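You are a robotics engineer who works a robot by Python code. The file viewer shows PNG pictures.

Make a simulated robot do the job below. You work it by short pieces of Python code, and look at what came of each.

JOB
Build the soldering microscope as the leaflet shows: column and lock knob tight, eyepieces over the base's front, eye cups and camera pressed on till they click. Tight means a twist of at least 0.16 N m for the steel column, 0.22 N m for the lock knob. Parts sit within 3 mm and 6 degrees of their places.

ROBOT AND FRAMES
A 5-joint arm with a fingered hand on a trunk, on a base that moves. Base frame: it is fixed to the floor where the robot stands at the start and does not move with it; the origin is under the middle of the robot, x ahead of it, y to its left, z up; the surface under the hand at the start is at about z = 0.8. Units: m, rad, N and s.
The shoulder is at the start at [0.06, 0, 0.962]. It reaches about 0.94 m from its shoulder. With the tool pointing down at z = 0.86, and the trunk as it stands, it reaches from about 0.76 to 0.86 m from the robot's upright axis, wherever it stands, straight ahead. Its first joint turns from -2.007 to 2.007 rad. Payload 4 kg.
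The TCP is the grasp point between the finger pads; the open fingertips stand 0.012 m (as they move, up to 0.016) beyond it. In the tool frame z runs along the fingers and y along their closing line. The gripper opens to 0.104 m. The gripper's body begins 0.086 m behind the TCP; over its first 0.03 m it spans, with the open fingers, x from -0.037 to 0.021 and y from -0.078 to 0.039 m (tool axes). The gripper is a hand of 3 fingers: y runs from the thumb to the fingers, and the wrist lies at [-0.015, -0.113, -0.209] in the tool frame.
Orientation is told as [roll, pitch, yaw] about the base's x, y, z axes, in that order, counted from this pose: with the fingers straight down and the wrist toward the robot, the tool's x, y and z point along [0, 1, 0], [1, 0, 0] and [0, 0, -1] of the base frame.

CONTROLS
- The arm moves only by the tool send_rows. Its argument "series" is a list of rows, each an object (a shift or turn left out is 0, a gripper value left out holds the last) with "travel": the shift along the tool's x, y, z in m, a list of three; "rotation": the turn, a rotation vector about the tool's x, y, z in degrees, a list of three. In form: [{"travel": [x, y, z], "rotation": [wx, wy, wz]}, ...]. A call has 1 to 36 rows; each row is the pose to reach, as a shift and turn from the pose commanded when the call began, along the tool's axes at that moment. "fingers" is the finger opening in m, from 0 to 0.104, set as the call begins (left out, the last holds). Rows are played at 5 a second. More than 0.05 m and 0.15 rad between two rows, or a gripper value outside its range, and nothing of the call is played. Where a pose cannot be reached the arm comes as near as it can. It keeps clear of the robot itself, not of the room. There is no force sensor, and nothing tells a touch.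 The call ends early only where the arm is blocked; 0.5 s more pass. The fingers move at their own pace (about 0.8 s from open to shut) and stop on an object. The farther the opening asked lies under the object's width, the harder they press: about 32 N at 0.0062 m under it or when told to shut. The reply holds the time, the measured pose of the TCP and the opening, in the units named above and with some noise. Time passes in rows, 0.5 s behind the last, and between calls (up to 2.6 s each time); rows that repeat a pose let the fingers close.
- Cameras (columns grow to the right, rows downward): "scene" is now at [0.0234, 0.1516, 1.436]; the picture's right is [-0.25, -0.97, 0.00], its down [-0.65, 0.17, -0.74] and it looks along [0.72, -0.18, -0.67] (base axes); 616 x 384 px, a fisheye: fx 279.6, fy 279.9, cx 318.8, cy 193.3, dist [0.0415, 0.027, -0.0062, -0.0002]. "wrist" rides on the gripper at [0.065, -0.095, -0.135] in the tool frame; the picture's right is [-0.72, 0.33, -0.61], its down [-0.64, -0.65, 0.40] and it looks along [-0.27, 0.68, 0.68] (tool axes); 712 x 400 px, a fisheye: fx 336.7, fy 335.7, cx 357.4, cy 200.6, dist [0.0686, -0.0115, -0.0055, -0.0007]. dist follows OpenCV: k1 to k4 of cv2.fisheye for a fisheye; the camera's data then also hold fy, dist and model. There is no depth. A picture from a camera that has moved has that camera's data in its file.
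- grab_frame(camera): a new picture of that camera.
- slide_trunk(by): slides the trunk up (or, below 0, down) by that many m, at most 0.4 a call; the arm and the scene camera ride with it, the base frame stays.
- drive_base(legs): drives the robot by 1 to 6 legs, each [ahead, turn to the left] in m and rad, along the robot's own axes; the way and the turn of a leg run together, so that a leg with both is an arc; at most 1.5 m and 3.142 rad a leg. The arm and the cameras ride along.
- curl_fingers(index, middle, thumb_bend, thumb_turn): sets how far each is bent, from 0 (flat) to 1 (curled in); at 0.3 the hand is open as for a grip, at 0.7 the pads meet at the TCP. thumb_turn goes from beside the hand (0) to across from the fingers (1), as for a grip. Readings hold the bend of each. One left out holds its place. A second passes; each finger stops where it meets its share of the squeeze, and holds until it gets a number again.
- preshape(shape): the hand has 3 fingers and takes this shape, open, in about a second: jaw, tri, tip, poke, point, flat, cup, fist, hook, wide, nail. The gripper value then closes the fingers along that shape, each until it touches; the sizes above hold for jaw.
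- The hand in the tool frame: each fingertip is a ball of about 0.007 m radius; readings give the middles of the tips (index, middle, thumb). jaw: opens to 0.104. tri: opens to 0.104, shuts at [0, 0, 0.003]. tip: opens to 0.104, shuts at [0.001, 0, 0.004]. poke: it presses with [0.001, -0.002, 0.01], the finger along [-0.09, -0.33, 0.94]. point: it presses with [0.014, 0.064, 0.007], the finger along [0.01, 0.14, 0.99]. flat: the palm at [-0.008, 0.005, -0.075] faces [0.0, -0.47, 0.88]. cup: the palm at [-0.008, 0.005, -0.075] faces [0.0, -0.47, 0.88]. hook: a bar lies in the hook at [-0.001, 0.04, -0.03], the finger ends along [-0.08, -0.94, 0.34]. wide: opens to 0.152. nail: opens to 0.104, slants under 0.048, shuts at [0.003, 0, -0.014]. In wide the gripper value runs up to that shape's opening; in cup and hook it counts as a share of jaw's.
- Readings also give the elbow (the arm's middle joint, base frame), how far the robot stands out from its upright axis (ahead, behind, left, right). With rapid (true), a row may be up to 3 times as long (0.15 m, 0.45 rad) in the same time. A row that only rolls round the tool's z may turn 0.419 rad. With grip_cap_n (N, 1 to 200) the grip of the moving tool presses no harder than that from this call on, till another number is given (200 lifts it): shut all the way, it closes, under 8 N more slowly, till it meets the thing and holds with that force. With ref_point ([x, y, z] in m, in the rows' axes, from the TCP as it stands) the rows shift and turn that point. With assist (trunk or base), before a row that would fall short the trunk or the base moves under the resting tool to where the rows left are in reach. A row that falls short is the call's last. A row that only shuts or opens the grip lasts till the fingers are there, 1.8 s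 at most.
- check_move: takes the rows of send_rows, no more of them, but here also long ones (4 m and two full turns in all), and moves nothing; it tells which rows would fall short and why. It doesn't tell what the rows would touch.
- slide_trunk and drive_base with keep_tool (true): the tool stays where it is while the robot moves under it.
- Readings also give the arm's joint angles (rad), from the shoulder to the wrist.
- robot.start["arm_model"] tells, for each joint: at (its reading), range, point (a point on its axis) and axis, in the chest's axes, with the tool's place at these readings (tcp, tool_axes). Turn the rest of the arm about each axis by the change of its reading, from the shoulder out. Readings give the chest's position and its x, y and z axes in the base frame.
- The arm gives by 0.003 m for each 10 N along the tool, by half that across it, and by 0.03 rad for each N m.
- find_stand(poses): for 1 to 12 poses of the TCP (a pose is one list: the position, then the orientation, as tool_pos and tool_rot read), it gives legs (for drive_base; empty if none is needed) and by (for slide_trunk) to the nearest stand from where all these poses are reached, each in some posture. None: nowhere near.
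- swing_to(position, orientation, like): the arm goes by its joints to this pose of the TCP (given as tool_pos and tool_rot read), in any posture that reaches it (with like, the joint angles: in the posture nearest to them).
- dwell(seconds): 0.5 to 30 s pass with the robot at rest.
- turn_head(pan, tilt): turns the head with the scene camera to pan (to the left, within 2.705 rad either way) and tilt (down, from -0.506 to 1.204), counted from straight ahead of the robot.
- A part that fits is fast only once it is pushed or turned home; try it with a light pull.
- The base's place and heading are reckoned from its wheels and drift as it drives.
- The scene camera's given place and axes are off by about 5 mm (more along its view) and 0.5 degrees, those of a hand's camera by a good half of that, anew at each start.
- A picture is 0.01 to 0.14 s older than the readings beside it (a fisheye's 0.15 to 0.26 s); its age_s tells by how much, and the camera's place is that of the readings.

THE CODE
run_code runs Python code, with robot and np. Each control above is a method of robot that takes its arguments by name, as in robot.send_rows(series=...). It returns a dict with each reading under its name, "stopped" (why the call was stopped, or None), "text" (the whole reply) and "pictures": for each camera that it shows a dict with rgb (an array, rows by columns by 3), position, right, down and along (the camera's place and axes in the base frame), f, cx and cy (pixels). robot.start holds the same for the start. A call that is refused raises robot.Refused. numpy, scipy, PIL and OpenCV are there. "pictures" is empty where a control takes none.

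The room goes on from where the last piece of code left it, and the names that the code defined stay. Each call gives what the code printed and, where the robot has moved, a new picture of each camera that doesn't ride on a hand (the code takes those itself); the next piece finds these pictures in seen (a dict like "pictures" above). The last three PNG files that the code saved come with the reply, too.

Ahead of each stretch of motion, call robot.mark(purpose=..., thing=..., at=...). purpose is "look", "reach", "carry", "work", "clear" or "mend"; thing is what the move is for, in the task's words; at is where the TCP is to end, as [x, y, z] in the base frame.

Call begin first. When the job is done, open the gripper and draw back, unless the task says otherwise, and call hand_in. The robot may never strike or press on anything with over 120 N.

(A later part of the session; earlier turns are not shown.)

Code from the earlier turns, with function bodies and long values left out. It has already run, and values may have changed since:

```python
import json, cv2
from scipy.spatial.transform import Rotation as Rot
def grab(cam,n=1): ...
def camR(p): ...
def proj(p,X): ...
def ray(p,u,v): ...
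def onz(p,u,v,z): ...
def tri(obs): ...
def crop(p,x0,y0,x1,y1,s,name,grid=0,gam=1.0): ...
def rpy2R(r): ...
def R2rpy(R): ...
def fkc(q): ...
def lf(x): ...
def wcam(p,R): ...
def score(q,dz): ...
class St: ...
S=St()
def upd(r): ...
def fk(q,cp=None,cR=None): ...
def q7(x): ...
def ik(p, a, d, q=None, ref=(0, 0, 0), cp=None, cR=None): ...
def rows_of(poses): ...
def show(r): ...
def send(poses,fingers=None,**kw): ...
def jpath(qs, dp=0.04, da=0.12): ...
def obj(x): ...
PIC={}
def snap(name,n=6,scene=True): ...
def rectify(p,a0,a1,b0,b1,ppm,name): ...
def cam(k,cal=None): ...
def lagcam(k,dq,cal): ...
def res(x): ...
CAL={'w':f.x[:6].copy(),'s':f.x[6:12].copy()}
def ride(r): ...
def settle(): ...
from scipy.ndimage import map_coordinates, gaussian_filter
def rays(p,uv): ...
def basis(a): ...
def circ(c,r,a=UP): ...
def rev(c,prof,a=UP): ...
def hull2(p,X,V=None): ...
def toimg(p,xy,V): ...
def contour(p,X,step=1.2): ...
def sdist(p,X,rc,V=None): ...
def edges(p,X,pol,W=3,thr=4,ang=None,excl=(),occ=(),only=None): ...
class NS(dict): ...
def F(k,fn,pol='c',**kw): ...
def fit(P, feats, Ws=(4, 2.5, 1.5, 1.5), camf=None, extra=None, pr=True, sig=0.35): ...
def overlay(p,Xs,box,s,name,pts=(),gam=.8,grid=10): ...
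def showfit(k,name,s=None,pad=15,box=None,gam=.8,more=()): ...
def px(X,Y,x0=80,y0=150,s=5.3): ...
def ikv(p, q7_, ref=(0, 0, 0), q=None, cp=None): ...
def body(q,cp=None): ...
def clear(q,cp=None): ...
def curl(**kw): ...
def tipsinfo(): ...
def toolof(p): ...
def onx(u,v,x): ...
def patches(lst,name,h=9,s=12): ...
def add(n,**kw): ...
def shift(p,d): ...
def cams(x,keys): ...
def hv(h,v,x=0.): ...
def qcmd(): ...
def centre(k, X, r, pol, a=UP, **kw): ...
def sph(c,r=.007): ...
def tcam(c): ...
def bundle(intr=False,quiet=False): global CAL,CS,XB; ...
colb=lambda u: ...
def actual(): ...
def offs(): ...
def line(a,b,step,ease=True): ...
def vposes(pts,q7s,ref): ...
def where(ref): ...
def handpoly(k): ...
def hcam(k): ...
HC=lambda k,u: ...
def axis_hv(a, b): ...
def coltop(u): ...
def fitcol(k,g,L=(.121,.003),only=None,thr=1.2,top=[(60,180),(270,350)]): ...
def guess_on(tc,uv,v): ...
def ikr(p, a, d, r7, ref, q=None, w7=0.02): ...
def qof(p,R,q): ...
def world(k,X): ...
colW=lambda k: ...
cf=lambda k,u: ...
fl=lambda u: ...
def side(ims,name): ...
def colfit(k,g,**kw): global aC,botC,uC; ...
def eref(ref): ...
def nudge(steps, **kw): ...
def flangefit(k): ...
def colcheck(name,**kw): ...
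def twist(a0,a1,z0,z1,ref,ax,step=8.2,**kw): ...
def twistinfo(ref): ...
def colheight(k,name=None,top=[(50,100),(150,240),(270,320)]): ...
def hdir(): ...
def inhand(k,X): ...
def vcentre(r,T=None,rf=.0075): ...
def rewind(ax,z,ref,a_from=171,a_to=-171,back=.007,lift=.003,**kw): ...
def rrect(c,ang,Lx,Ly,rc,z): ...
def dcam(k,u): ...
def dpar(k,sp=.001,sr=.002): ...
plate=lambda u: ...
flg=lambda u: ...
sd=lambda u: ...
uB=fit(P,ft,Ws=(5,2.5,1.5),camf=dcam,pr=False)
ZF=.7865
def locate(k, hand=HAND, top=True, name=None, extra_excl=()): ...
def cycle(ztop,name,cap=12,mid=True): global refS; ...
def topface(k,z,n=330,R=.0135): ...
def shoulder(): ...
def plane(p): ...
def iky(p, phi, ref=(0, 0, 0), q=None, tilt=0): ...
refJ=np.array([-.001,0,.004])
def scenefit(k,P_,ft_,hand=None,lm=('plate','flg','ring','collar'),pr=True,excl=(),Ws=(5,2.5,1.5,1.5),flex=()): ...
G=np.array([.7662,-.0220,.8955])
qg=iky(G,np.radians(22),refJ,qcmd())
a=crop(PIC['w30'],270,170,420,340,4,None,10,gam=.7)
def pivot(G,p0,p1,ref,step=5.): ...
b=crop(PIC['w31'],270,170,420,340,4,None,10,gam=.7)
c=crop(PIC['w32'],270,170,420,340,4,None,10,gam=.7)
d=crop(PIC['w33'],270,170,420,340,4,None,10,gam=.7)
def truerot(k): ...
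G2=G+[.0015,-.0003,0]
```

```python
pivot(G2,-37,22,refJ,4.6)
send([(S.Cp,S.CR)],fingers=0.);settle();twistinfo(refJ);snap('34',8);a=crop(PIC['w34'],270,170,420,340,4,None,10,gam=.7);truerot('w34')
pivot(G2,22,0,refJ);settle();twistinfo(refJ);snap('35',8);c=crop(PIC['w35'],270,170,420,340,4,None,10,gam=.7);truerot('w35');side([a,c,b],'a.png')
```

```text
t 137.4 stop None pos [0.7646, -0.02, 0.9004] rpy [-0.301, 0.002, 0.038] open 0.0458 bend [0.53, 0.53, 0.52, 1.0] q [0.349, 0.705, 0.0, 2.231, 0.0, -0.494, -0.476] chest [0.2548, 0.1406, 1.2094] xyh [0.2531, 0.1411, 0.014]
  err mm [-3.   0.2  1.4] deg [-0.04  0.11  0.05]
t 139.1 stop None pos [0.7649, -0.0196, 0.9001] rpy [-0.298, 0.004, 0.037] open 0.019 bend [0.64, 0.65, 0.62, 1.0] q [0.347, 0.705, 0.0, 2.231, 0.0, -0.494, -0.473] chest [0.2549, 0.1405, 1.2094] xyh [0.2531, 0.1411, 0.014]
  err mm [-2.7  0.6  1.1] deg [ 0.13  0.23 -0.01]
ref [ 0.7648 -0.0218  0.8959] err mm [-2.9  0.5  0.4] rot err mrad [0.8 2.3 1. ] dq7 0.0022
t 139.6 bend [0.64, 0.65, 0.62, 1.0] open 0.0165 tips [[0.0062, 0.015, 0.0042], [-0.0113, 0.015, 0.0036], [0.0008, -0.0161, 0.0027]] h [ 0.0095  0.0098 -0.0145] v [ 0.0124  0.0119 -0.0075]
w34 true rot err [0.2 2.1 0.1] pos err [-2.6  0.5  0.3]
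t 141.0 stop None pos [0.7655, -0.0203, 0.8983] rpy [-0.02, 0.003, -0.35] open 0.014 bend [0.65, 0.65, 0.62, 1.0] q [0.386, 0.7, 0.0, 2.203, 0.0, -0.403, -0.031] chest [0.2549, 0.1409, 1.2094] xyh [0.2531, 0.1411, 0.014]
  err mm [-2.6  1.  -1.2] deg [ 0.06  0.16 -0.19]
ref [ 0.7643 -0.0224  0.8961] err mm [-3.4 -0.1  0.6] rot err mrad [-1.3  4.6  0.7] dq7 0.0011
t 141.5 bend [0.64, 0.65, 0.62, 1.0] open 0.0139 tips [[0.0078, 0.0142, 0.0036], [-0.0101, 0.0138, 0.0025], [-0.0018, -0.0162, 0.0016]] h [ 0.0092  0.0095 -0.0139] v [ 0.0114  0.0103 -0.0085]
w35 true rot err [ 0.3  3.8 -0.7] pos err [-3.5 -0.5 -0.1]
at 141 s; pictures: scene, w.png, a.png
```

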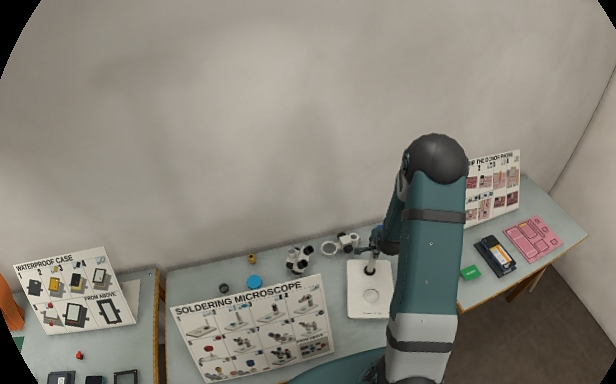

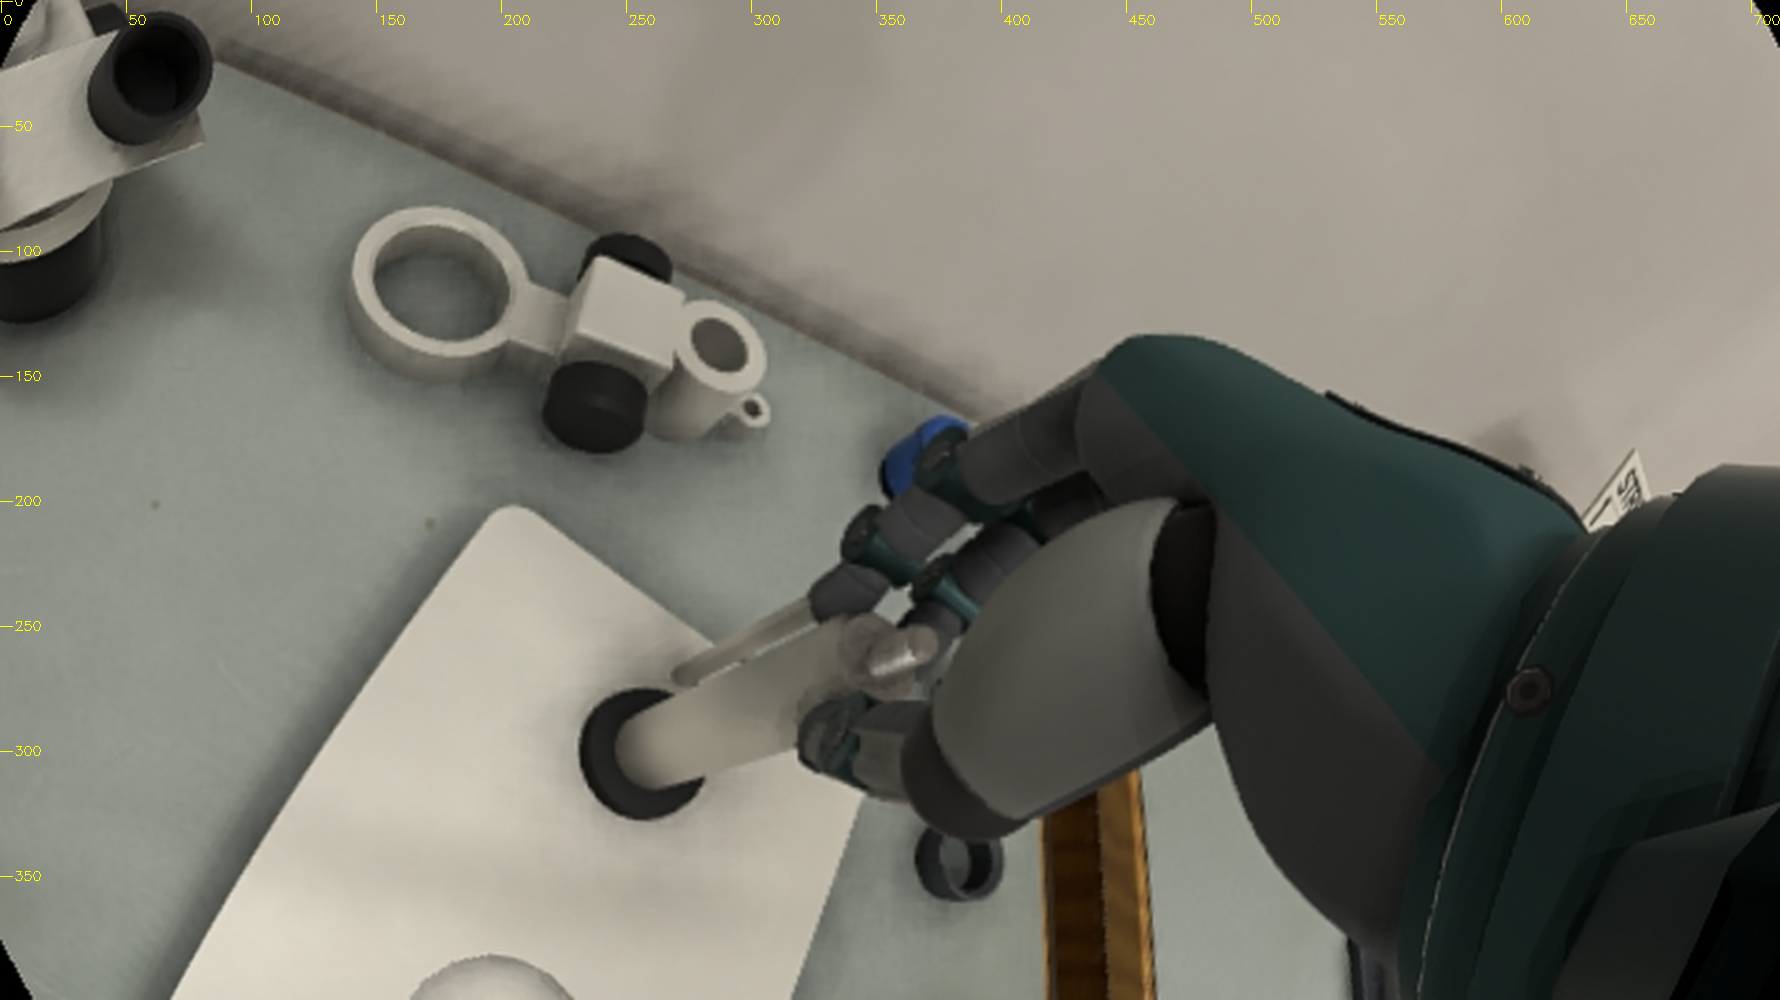

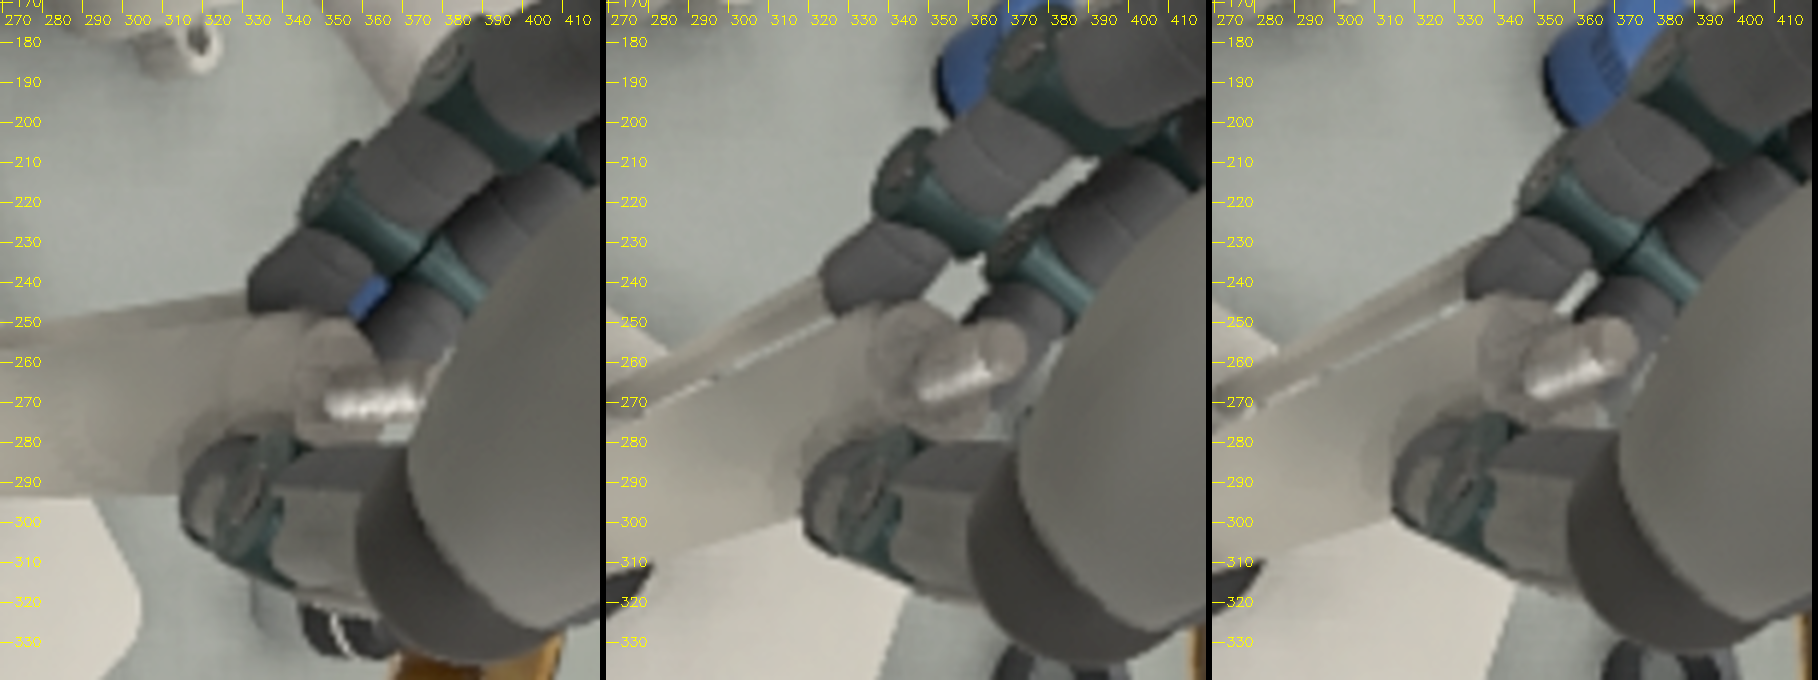

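```python
pivot(G2,0,-14,refJ,3.5);settle();twistinfo(refJ);snap('36',8);a=crop(PIC['w36'],270,170,420,340,4,None,10,gam=.7);truerot('w36')
side([c,a],'a.png')
```

```text
t 142.6 stop None pos [0.7667, -0.0211, 0.9003] rpy [0.149, -0.001, -0.587] open 0.0141 bend [0.64, 0.65, 0.62, 1.0] q [0.401, 0.707, 0.0, 2.222, 0.0, -0.449, 0.246] chest [0.2548, 0.1405, 1.2094] xyh [0.2531, 0.1411, 0.013]
  err mm [-1.2  0.9  0.7] deg [-0.12  0.01  0.29]
ref [ 0.7656 -0.0222  0.8953] err mm [-2.1  0.1 -0.2] rot err mrad [-2.4  1.2  6.9] dq7 -0.0043
t 143.1 bend [0.64, 0.65, 0.62, 1.0] open 0.0141 tips [[0.0045, 0.0154, 0.0041], [-0.0101, 0.0138, 0.0025], [-0.0006, -0.0173, 0.0018]] h [ 0.0098  0.0095 -0.0149] v [ 0.0125  0.0103 -0.009 ]
w36 true rot err [-1.6  1.1  7.7] pos err [-1.7  1.1  0.6]
at 143 s; pictures: scene, w.png, a.png
```

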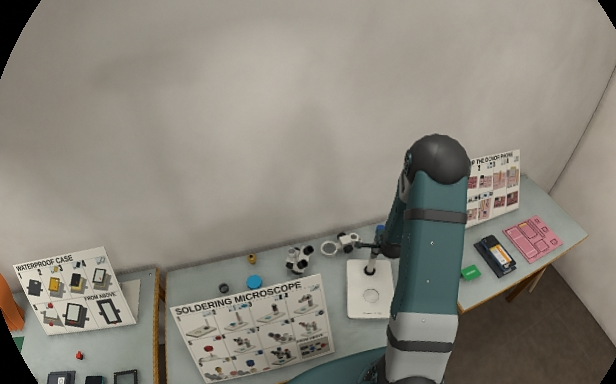

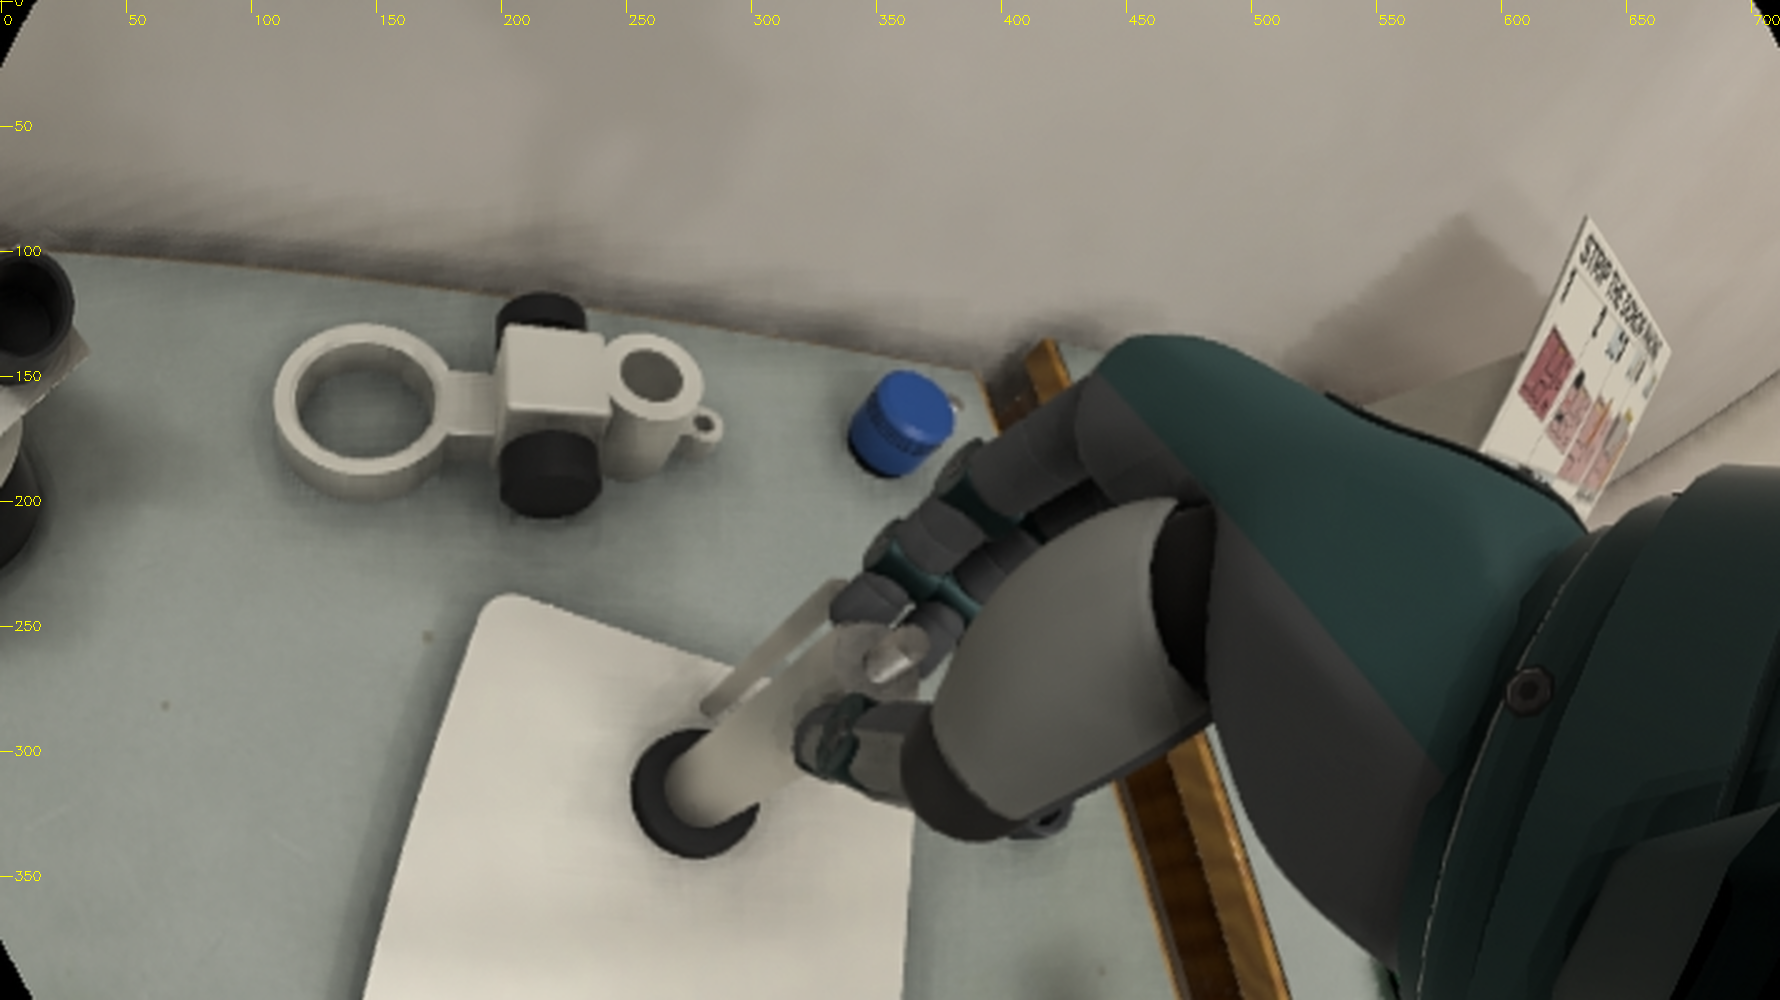

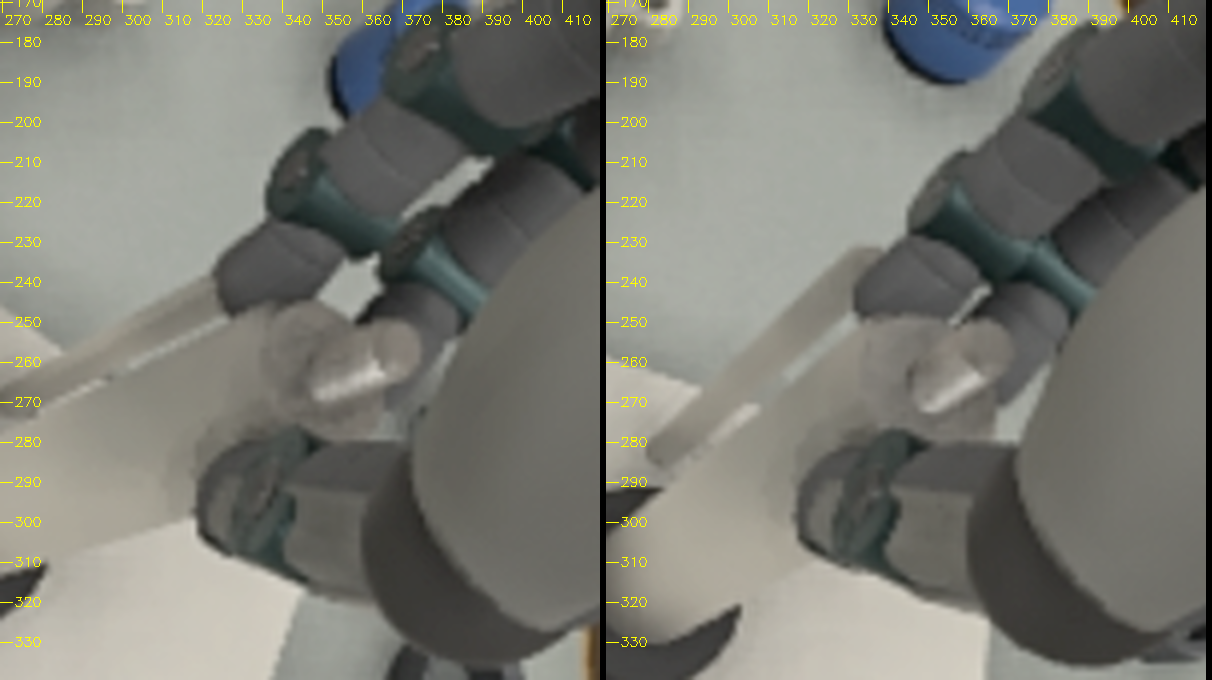

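```python
PIC['w36']['rgb']=grab('wrist',60)['rgb']
def unwrap(k,gain=10):
    u=scenefit(k,{},[],pr=False,lm=('plate','flg','ring','collar'),hand=[(290,290),(330,230),(370,170),(430,125),(712,125),(712,400),(440,400),(440,350),(340,350)]);c=dcam(k,u)
    A,Z=np.meshgrid(np.radians(np.linspace(60,270,230)),np.linspace(.906,.787,500));X=np.c_[u.x+.0125*np.cos(A.ravel()),u.y+.0125*np.sin(A.ravel()),Z.ravel()]
    uv=proj(c,X).astype(np.float32).reshape(500,230,2);im=cv2.remap(c['rgb'],uv[...,0],uv[...,1],cv2.INTER_CUBIC).astype(float).mean(2)
    v=c['position']-X;m=((v[:,0]*np.cos(A.ravel())+v[:,1]*np.sin(A.ravel()))/np.hypot(v[:,0],v[:,1])>.45).reshape(500,230)
    hp=(im-gaussian_filter(im*m,(25,10))/np.maximum(gaussian_filter(m*1.,(25,10)),1e-3))*m
    o=np.dstack([np.clip(128+hp*gain,0,255).astype(np.uint8)]*3);cv2.putText(o,k,(5,20),0,.6,(0,255,0),1);return o
side([unwrap(k,16) for k in('w29','w30','w34','w31','w35','w36','w32','w33')],'a.png')
```

```text
at 143 s; pictures: a.png
```

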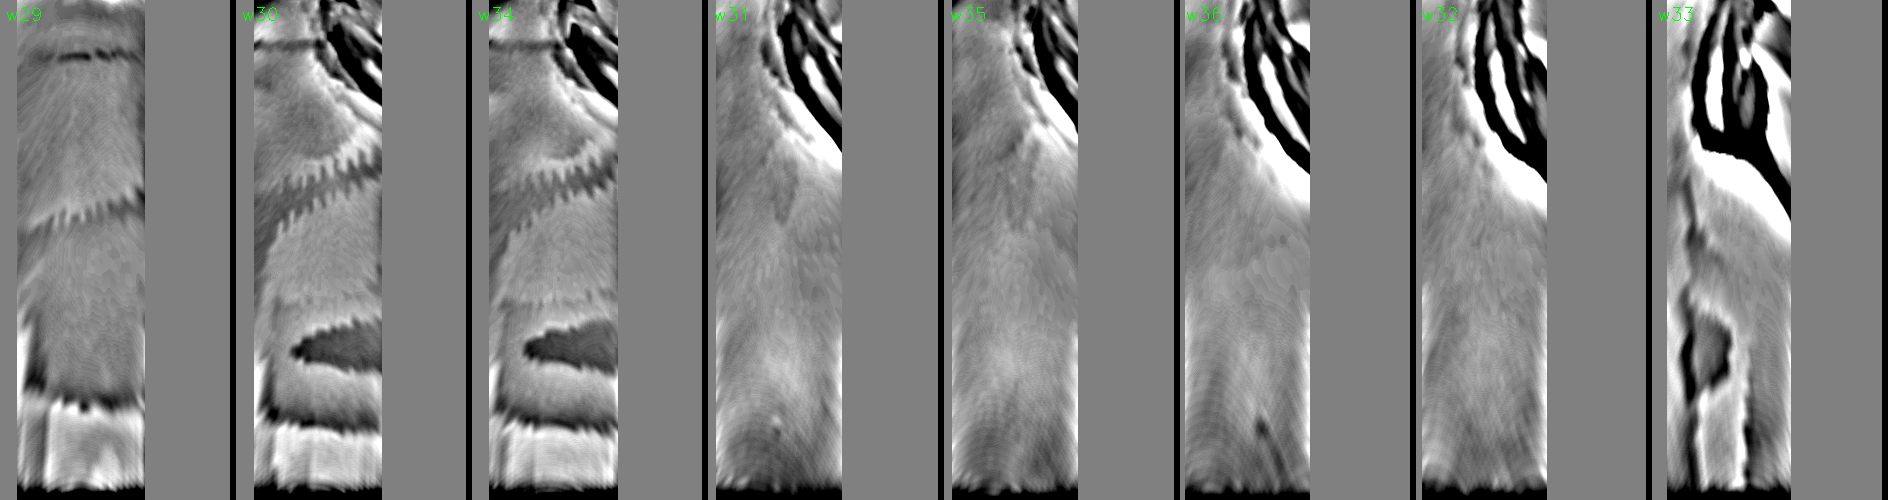

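```python
JH=[(312,270),(345,270),(365,275),(365,250),(330,245),(330,230),(370,170),(430,125),(712,125),(712,400),(440,400),(440,350),(340,350),(312,305)]
ims=[]
for k in('w30','w31','w32','w33','w34','w35','w36'):
    P_=dict(foot=(.7876,.003),top=(.906,.003),st=(.922,.003),tx=(0,.0005),ty=(0,.0005))
    cb=lambda u:np.vstack([circ([u.x,u.y,u.foot],.0125),circ([u.x+u.tx,u.y+u.ty,u.top-.002],.0125)])
    flo=contour(cam(k),circ([uB.x,uB.y,ZF],.019))[0]
    ft_=[F(k,cb,'b',thr=8,only=flo),F(k,lambda u:circ([u.x+u.tx,u.y+u.ty,u.top],.0106),'c',thr=1.5,excl=[[(312,272),(375,272),(375,310),(312,310)]],occ=[lambda u:rev([u.x,u.y,0],[(u.top,.004),(u.st,.004)])],W=2.5),
         F(k,lambda u:rev([u.x+u.tx,u.y+u.ty,0],[(u.top+.004,.0038),(u.st-.001,.0038),(u.st,.0028)]),'c',thr=4,W=2.5,occ=[lambda u:circ([u.x,u.y,u.top],.0106)]),F(k,cb,'c',thr=4,excl=[JH,flo],occ=[lambda u:rev([u.x+.032*np.cos(u.ang),u.y+.032*np.sin(u.ang),0],[(u.zb,.005),(.882,.005)])])]
    u=scenefit(k,P_,ft_,pr=False,hand=[(290,290),(330,230),(370,170),(430,125),(712,125),(712,400),(440,400),(440,350),(340,350)] if k not in('w32','w33','w36') else JH)
    print(k,'foot %.4f top %.4f stud %.4f lean %.1f %.1f'%(u.foot,u.top,u.st,u.tx*1e3,u.ty*1e3))
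    if k in('w31','w33','w36'):ims.append(showfit(k,None,5,box=(230,220,385,370)))
side(ims,'a.png')
```

```text
w30 foot 0.7872 top 0.9052 stud 0.9223 lean 0.2 0.0
w31 foot 0.7873 top 0.9053 stud 0.9215 lean -0.0 -0.3
w32 foot 0.7874 top 0.9052 stud 0.9210 lean -0.1 -0.4
w33 foot 0.7878 top 0.9051 stud 0.9208 lean -0.1 -0.3
w34 foot 0.7872 top 0.9051 stud 0.9231 lean 0.3 0.0
w35 foot 0.7872 top 0.9051 stud 0.9213 lean 0.1 -0.1
w36 foot 0.7872 top 0.9051 stud 0.9212 lean 0.0 -0.1
at 143 s; pictures: a.png
```

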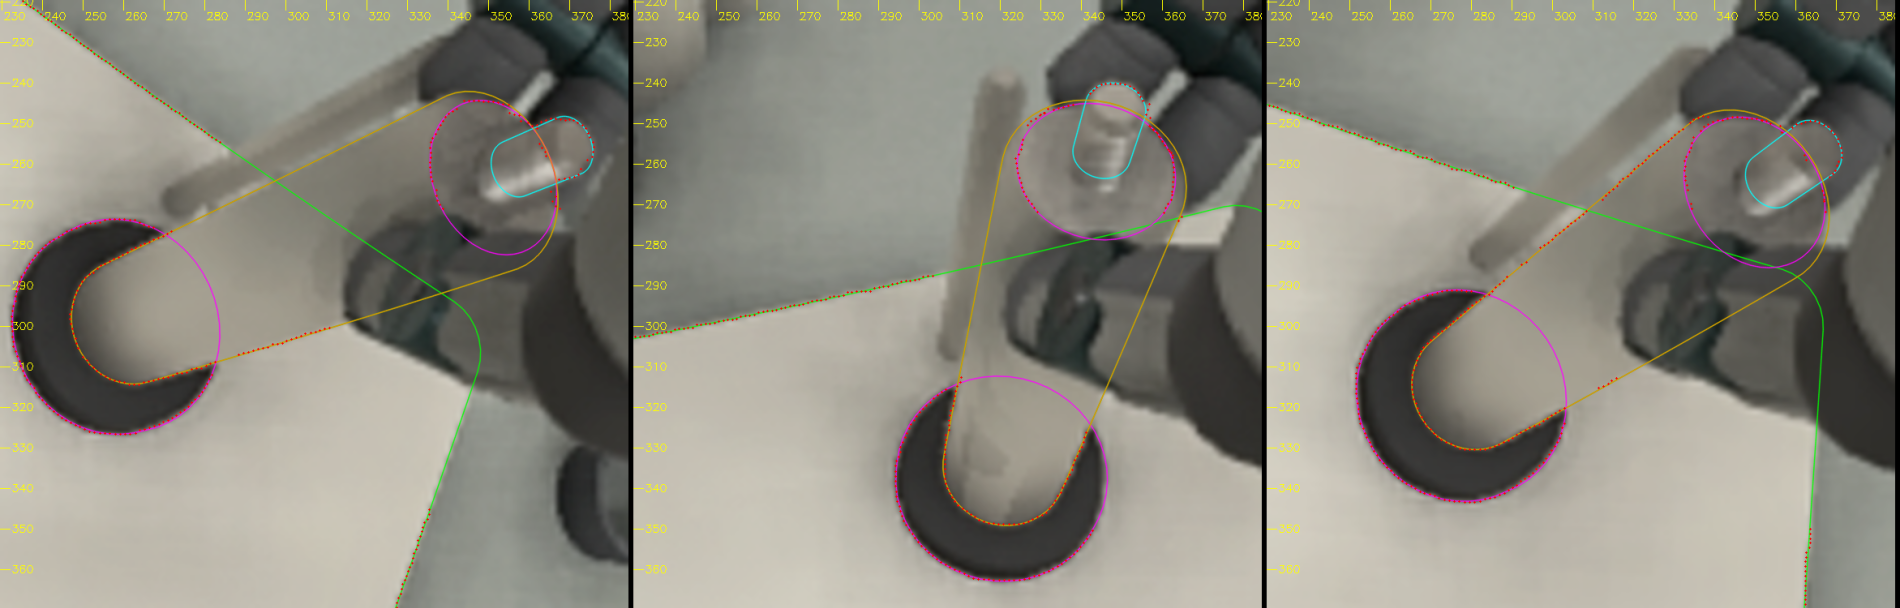

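```python
p0,_=actual()
nudge([[0,0,-.002],[0,0,-.004],[0,0,-.006],[0,0,-.008]],ref=refJ);settle();twistinfo(refJ);p1,_=actual();print('moved',(p1-p0)*1000)
snap('37',8);a=crop(PIC['w36'],270,170,420,340,5,None,10,gam=.7);b=crop(PIC['w37'],270,170,420,340,5,None,10,gam=.7);side([a,b],'a.png');truerot('w37')
```

```text
t 144.0 stop None pos [0.7673, -0.0202, 0.8982] rpy [0.15, -0.006, -0.585] open 0.0146 bend [0.65, 0.66, 0.62, 1.0] q [0.403, 0.716, 0.0, 2.218, 0.0, -0.459, 0.243] chest [0.2533, 0.1409, 1.2092] xyh [0.2531, 0.1411, 0.014]
  err mm [-0.6  1.8  6.6] deg [-0.23 -0.26  0.41]
ref [ 0.7675 -0.0229  0.8956] err mm [-0.2 -0.6  8.1] rot err mrad [-6.6 -6.9  8.7] dq7 -0.0056
t 144.5 bend [0.65, 0.66, 0.62, 1.0] open 0.0146 tips [[0.0052, 0.0141, 0.0037], [-0.0101, 0.0138, 0.0025], [0.0022, -0.0172, 0.0031]] h [ 0.009   0.0095 -0.0156] v [ 0.0114  0.0103 -0.0079]
moved [ 1.8226 -0.6953  0.3324]
w37 true rot err [-5.4 -5.4  8.6] pos err [-1.4  0.5  7.3]
at 145 s; pictures: scene, w.png, a.png
```

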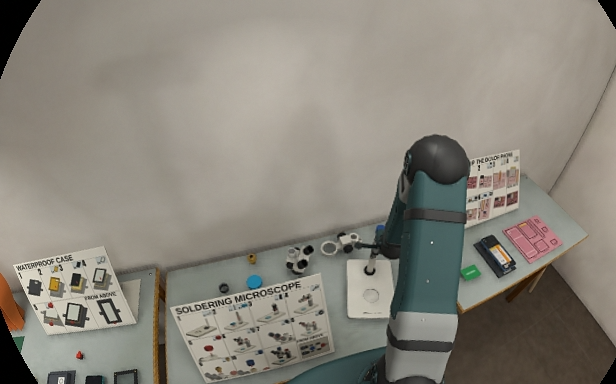

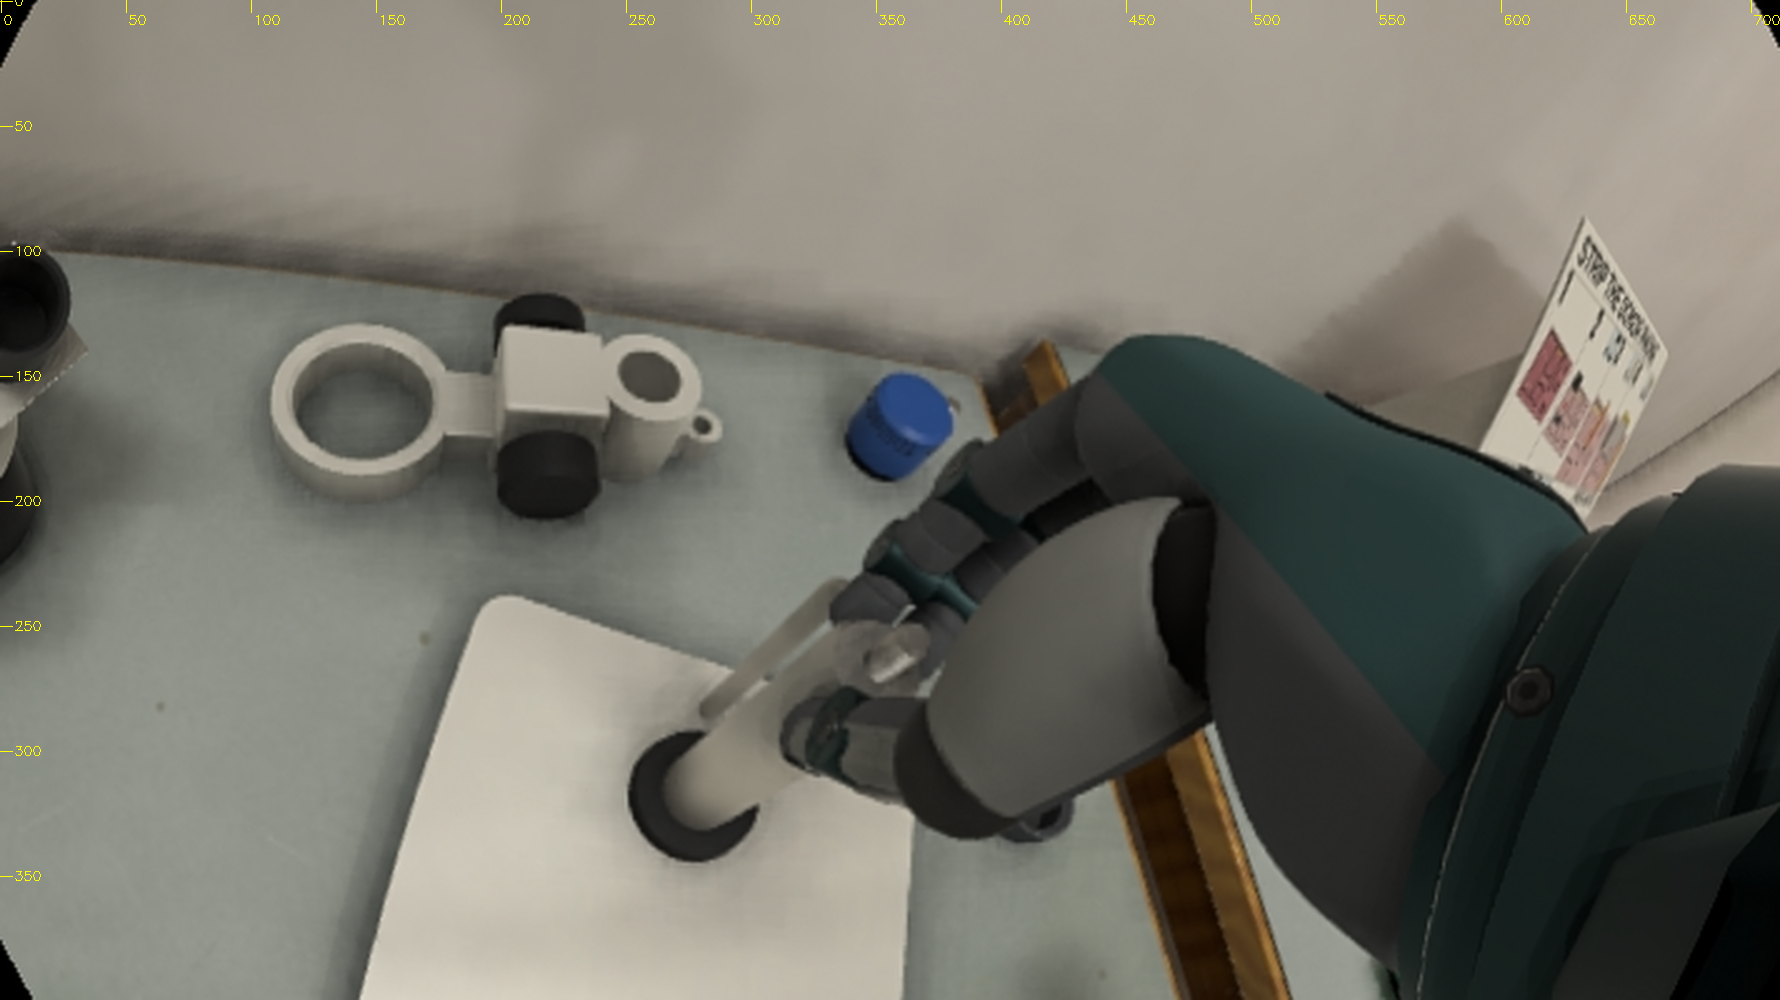

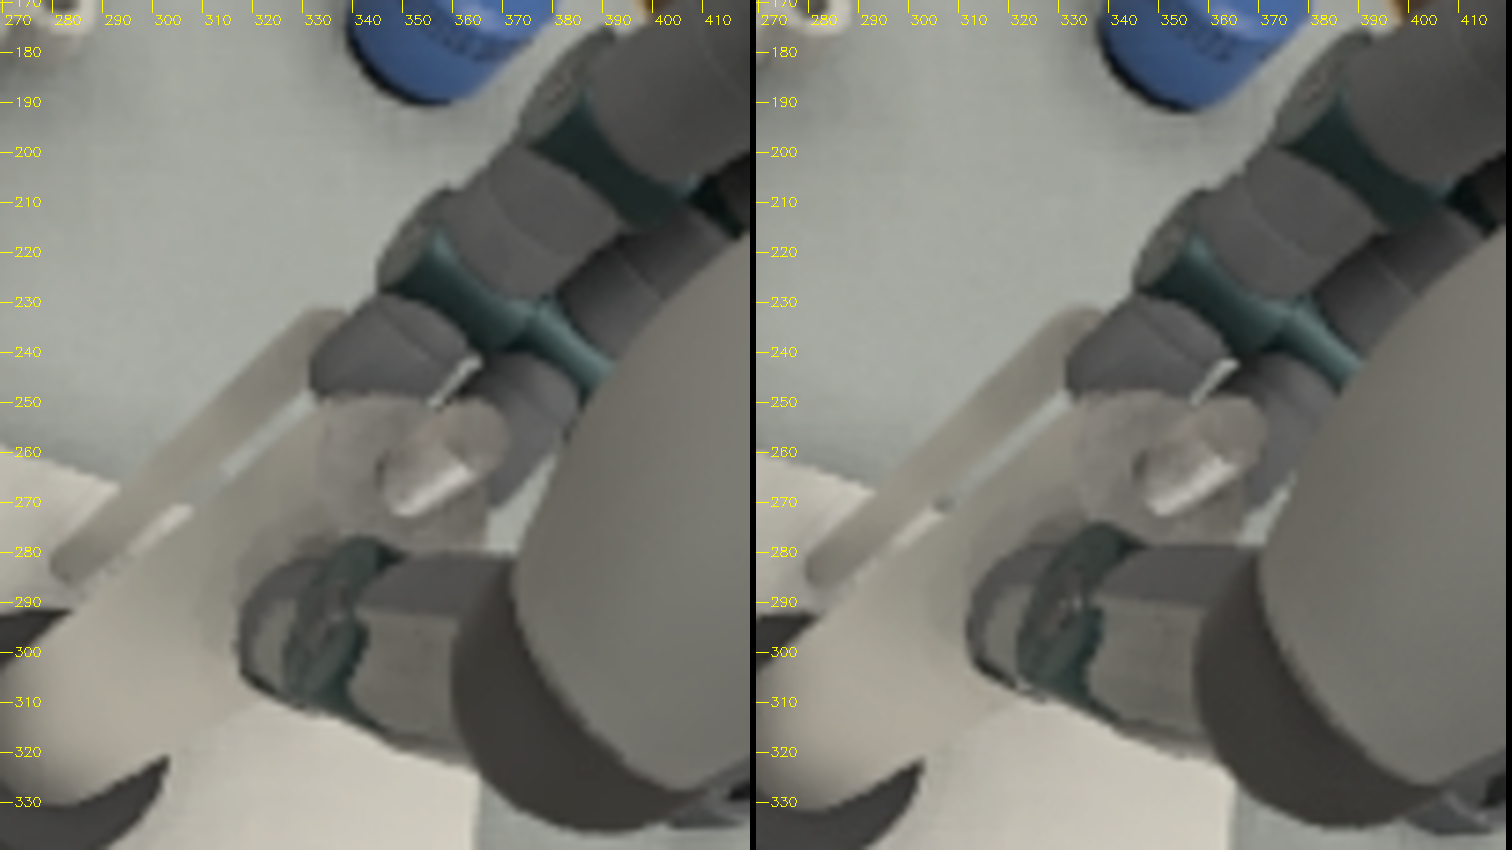

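```python
import inspect
names=[k for k,v in globals().items() if inspect.isfunction(v)]
print(robot.start['arm_model'])
print(CAL)
snap('40')
from PIL import Image
Image.fromarray(PIC['s40']['rgb']).resize((1848,1152),Image.BICUBIC).save('s.png')
```

```text
{'at': [0.61854, 0.36303, 0.0, 1.41703, 0.0, 0.71558, -0.01518], 'range': [[-1.95477, 1.95477], [-0.31416, 2.70526], [0.0, 0.0], [0.03491, 2.56563], [0.0, 0.0], [-2.00713, 2.00713], [-3.00197, 3.00197]], 'point': [[0.06, 0.0, -0.0999], [0.06, 0.0, 0.0001], [0.0894, -0.021, 0.0952], [0.1866, -0.0901, 0.304], [0.2834, -0.159, 0.317], [0.4756, -0.2958, 0.2669], [0.5099, -0.3202, 0.211]], 'axis': [[0.0, 0.0, -1.0], [0.5799, 0.8147, 0.0], [0.0, 0.0, 0.0], [0.5799, 0.8147, 0.0], [0.0, 0.0, 0.0], [0.5799, 0.8147, 0.0], [0.4904, -0.349, -0.7986]], 'slides': [False, False, False, False, False, False, False], 'tcp': [0.5763, -0.3497, 0.0576], 'tool_axes': [[0.57, 0.8216, -0.0091], [0.8217, -0.57, 0.0], [-0.0052, -0.0075, -1.0]]}
{'w': array([ 0.0022, -0.0028, -0.0073,  0.0005, -0.0003, -0.002 ]), 's': array([-0.0006,  0.0016, -0.0039, -0.0076,  0.0008, -0.0027])}
at 145 s; pictures: w.png, s.png
```

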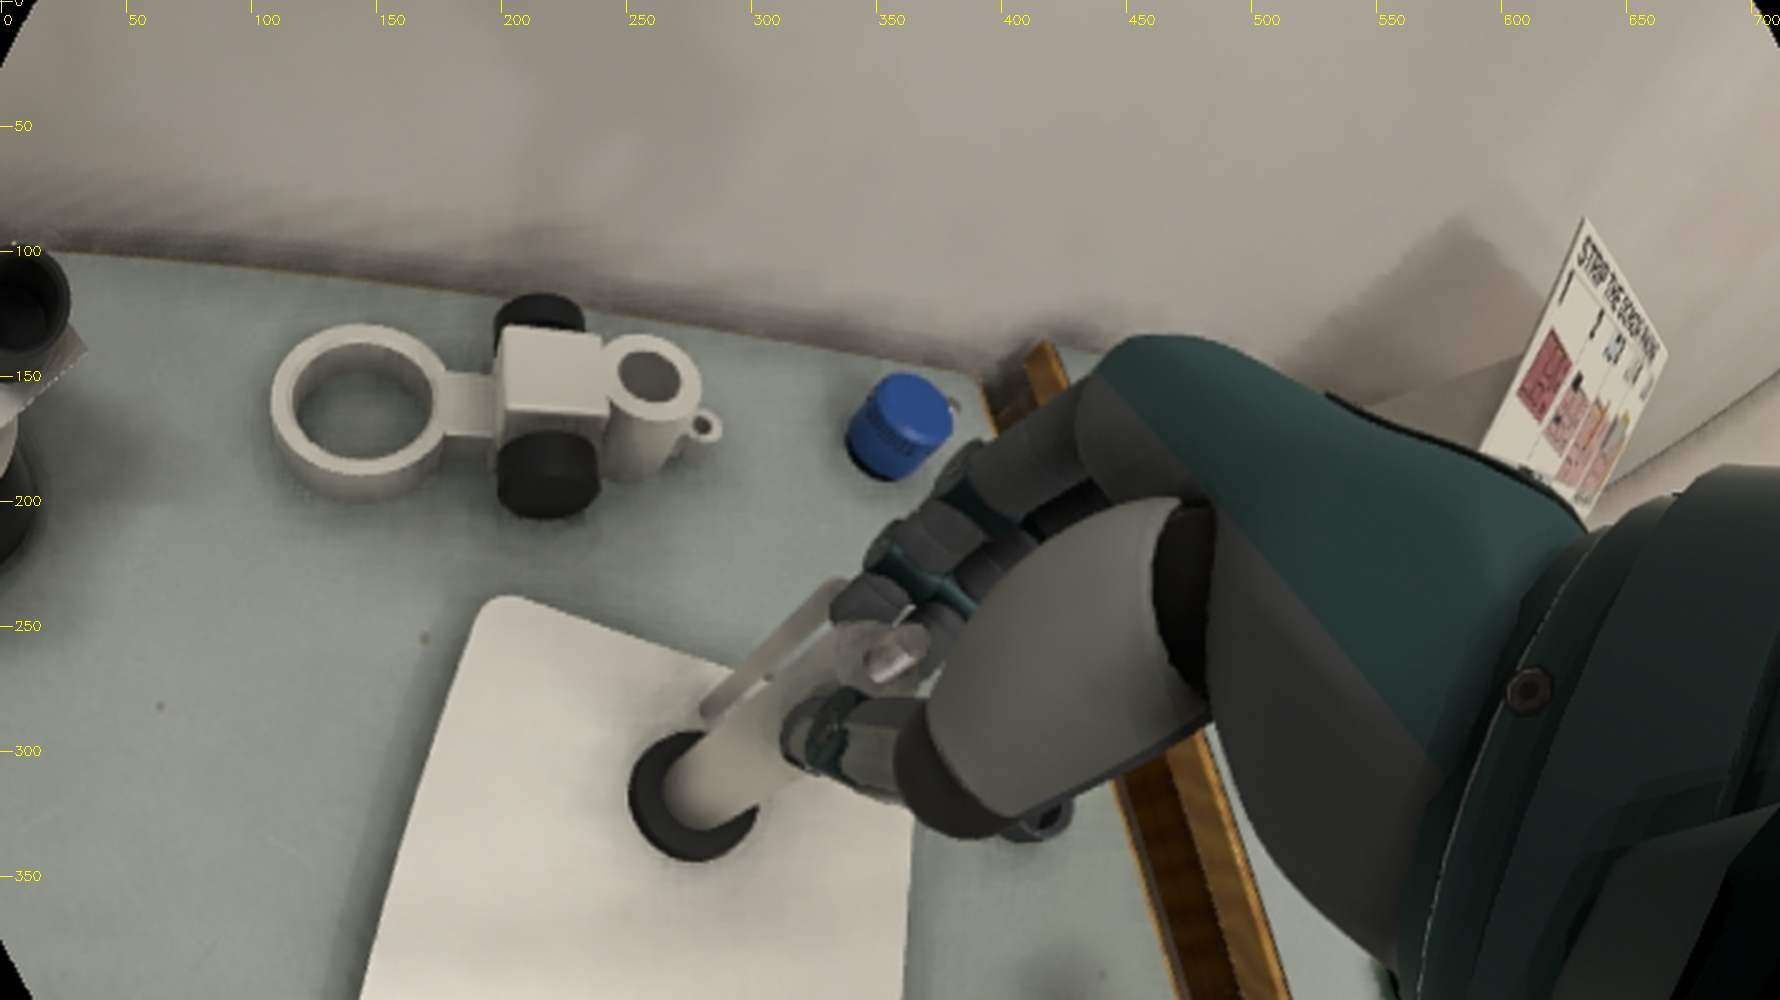

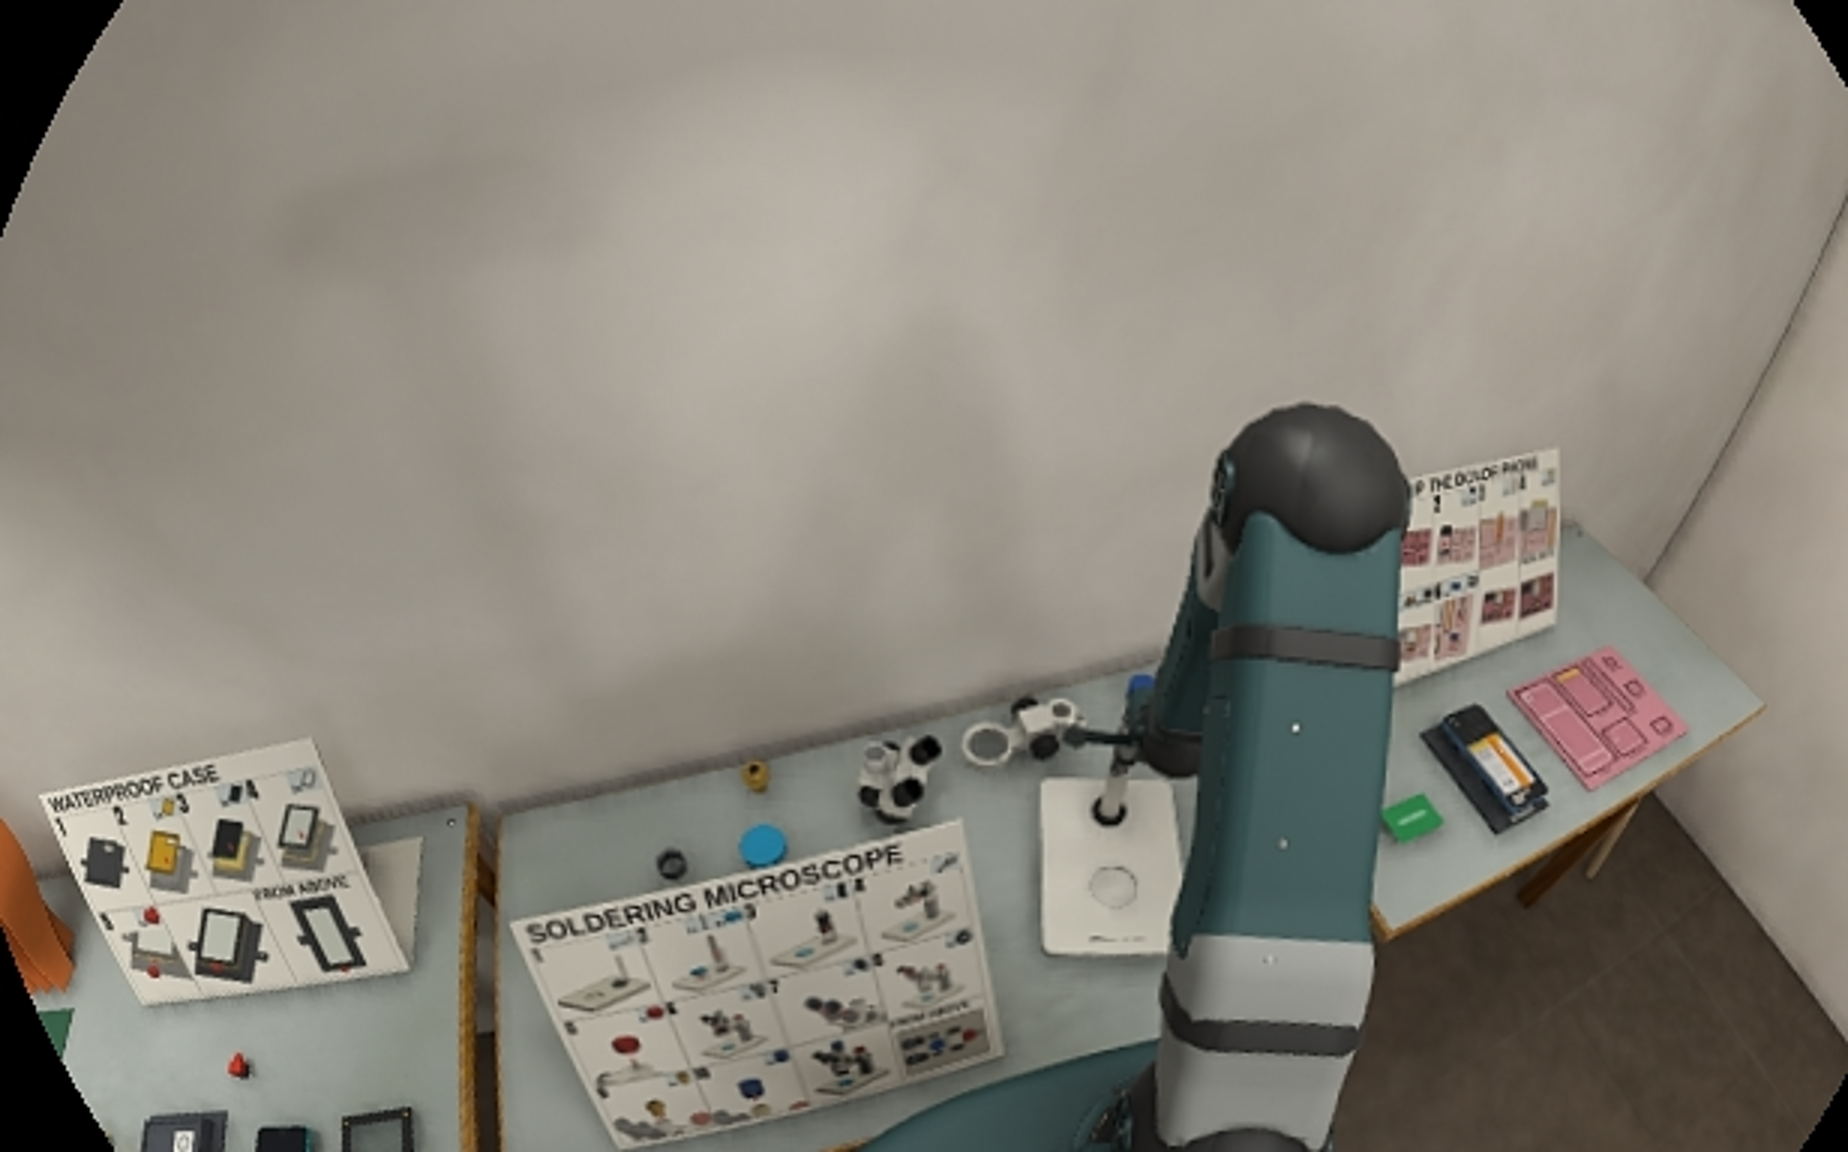

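```python
print(sorted(PIC.keys()))
crop(PIC['w3b'],0,0,712,400,2.6,'a.png',0)
crop(PIC['w5'],0,0,712,400,2.6,'b.png',50)
crop(PIC['w9'],0,0,712,400,2.6,'c.png',50)
```

```text
['s0', 's1', 's10', 's11', 's12', 's13', 's14', 's15', 's16', 's17', 's18', 's19', 's2', 's20', 's21', 's22', 's23', 's24', 's25', 's26', 's27', 's28', 's29', 's3', 's30', 's31', 's32', 's33', 's34', 's35', 's36', 's37', 's3b', 's4', 's40', 's5', 's6', 's7', 's8', 's9', 'w0', 'w1', 'w10', 'w11', 'w12', 'w13', 'w14', 'w15', 'w16', 'w17', 'w18', 'w19', 'w2', 'w20', 'w21', 'w22', 'w23', 'w24', 'w25', 'w26', 'w27', 'w28', 'w29', 'w3', 'w30', 'w31', 'w32', 'w33', 'w34', 'w35', 'w36', 'w37', 'w3b', 'w40', 'w5', 'w6', 'w7', 'w8', 'w9']
at 145 s; pictures: a.png, b.png, c.png
```

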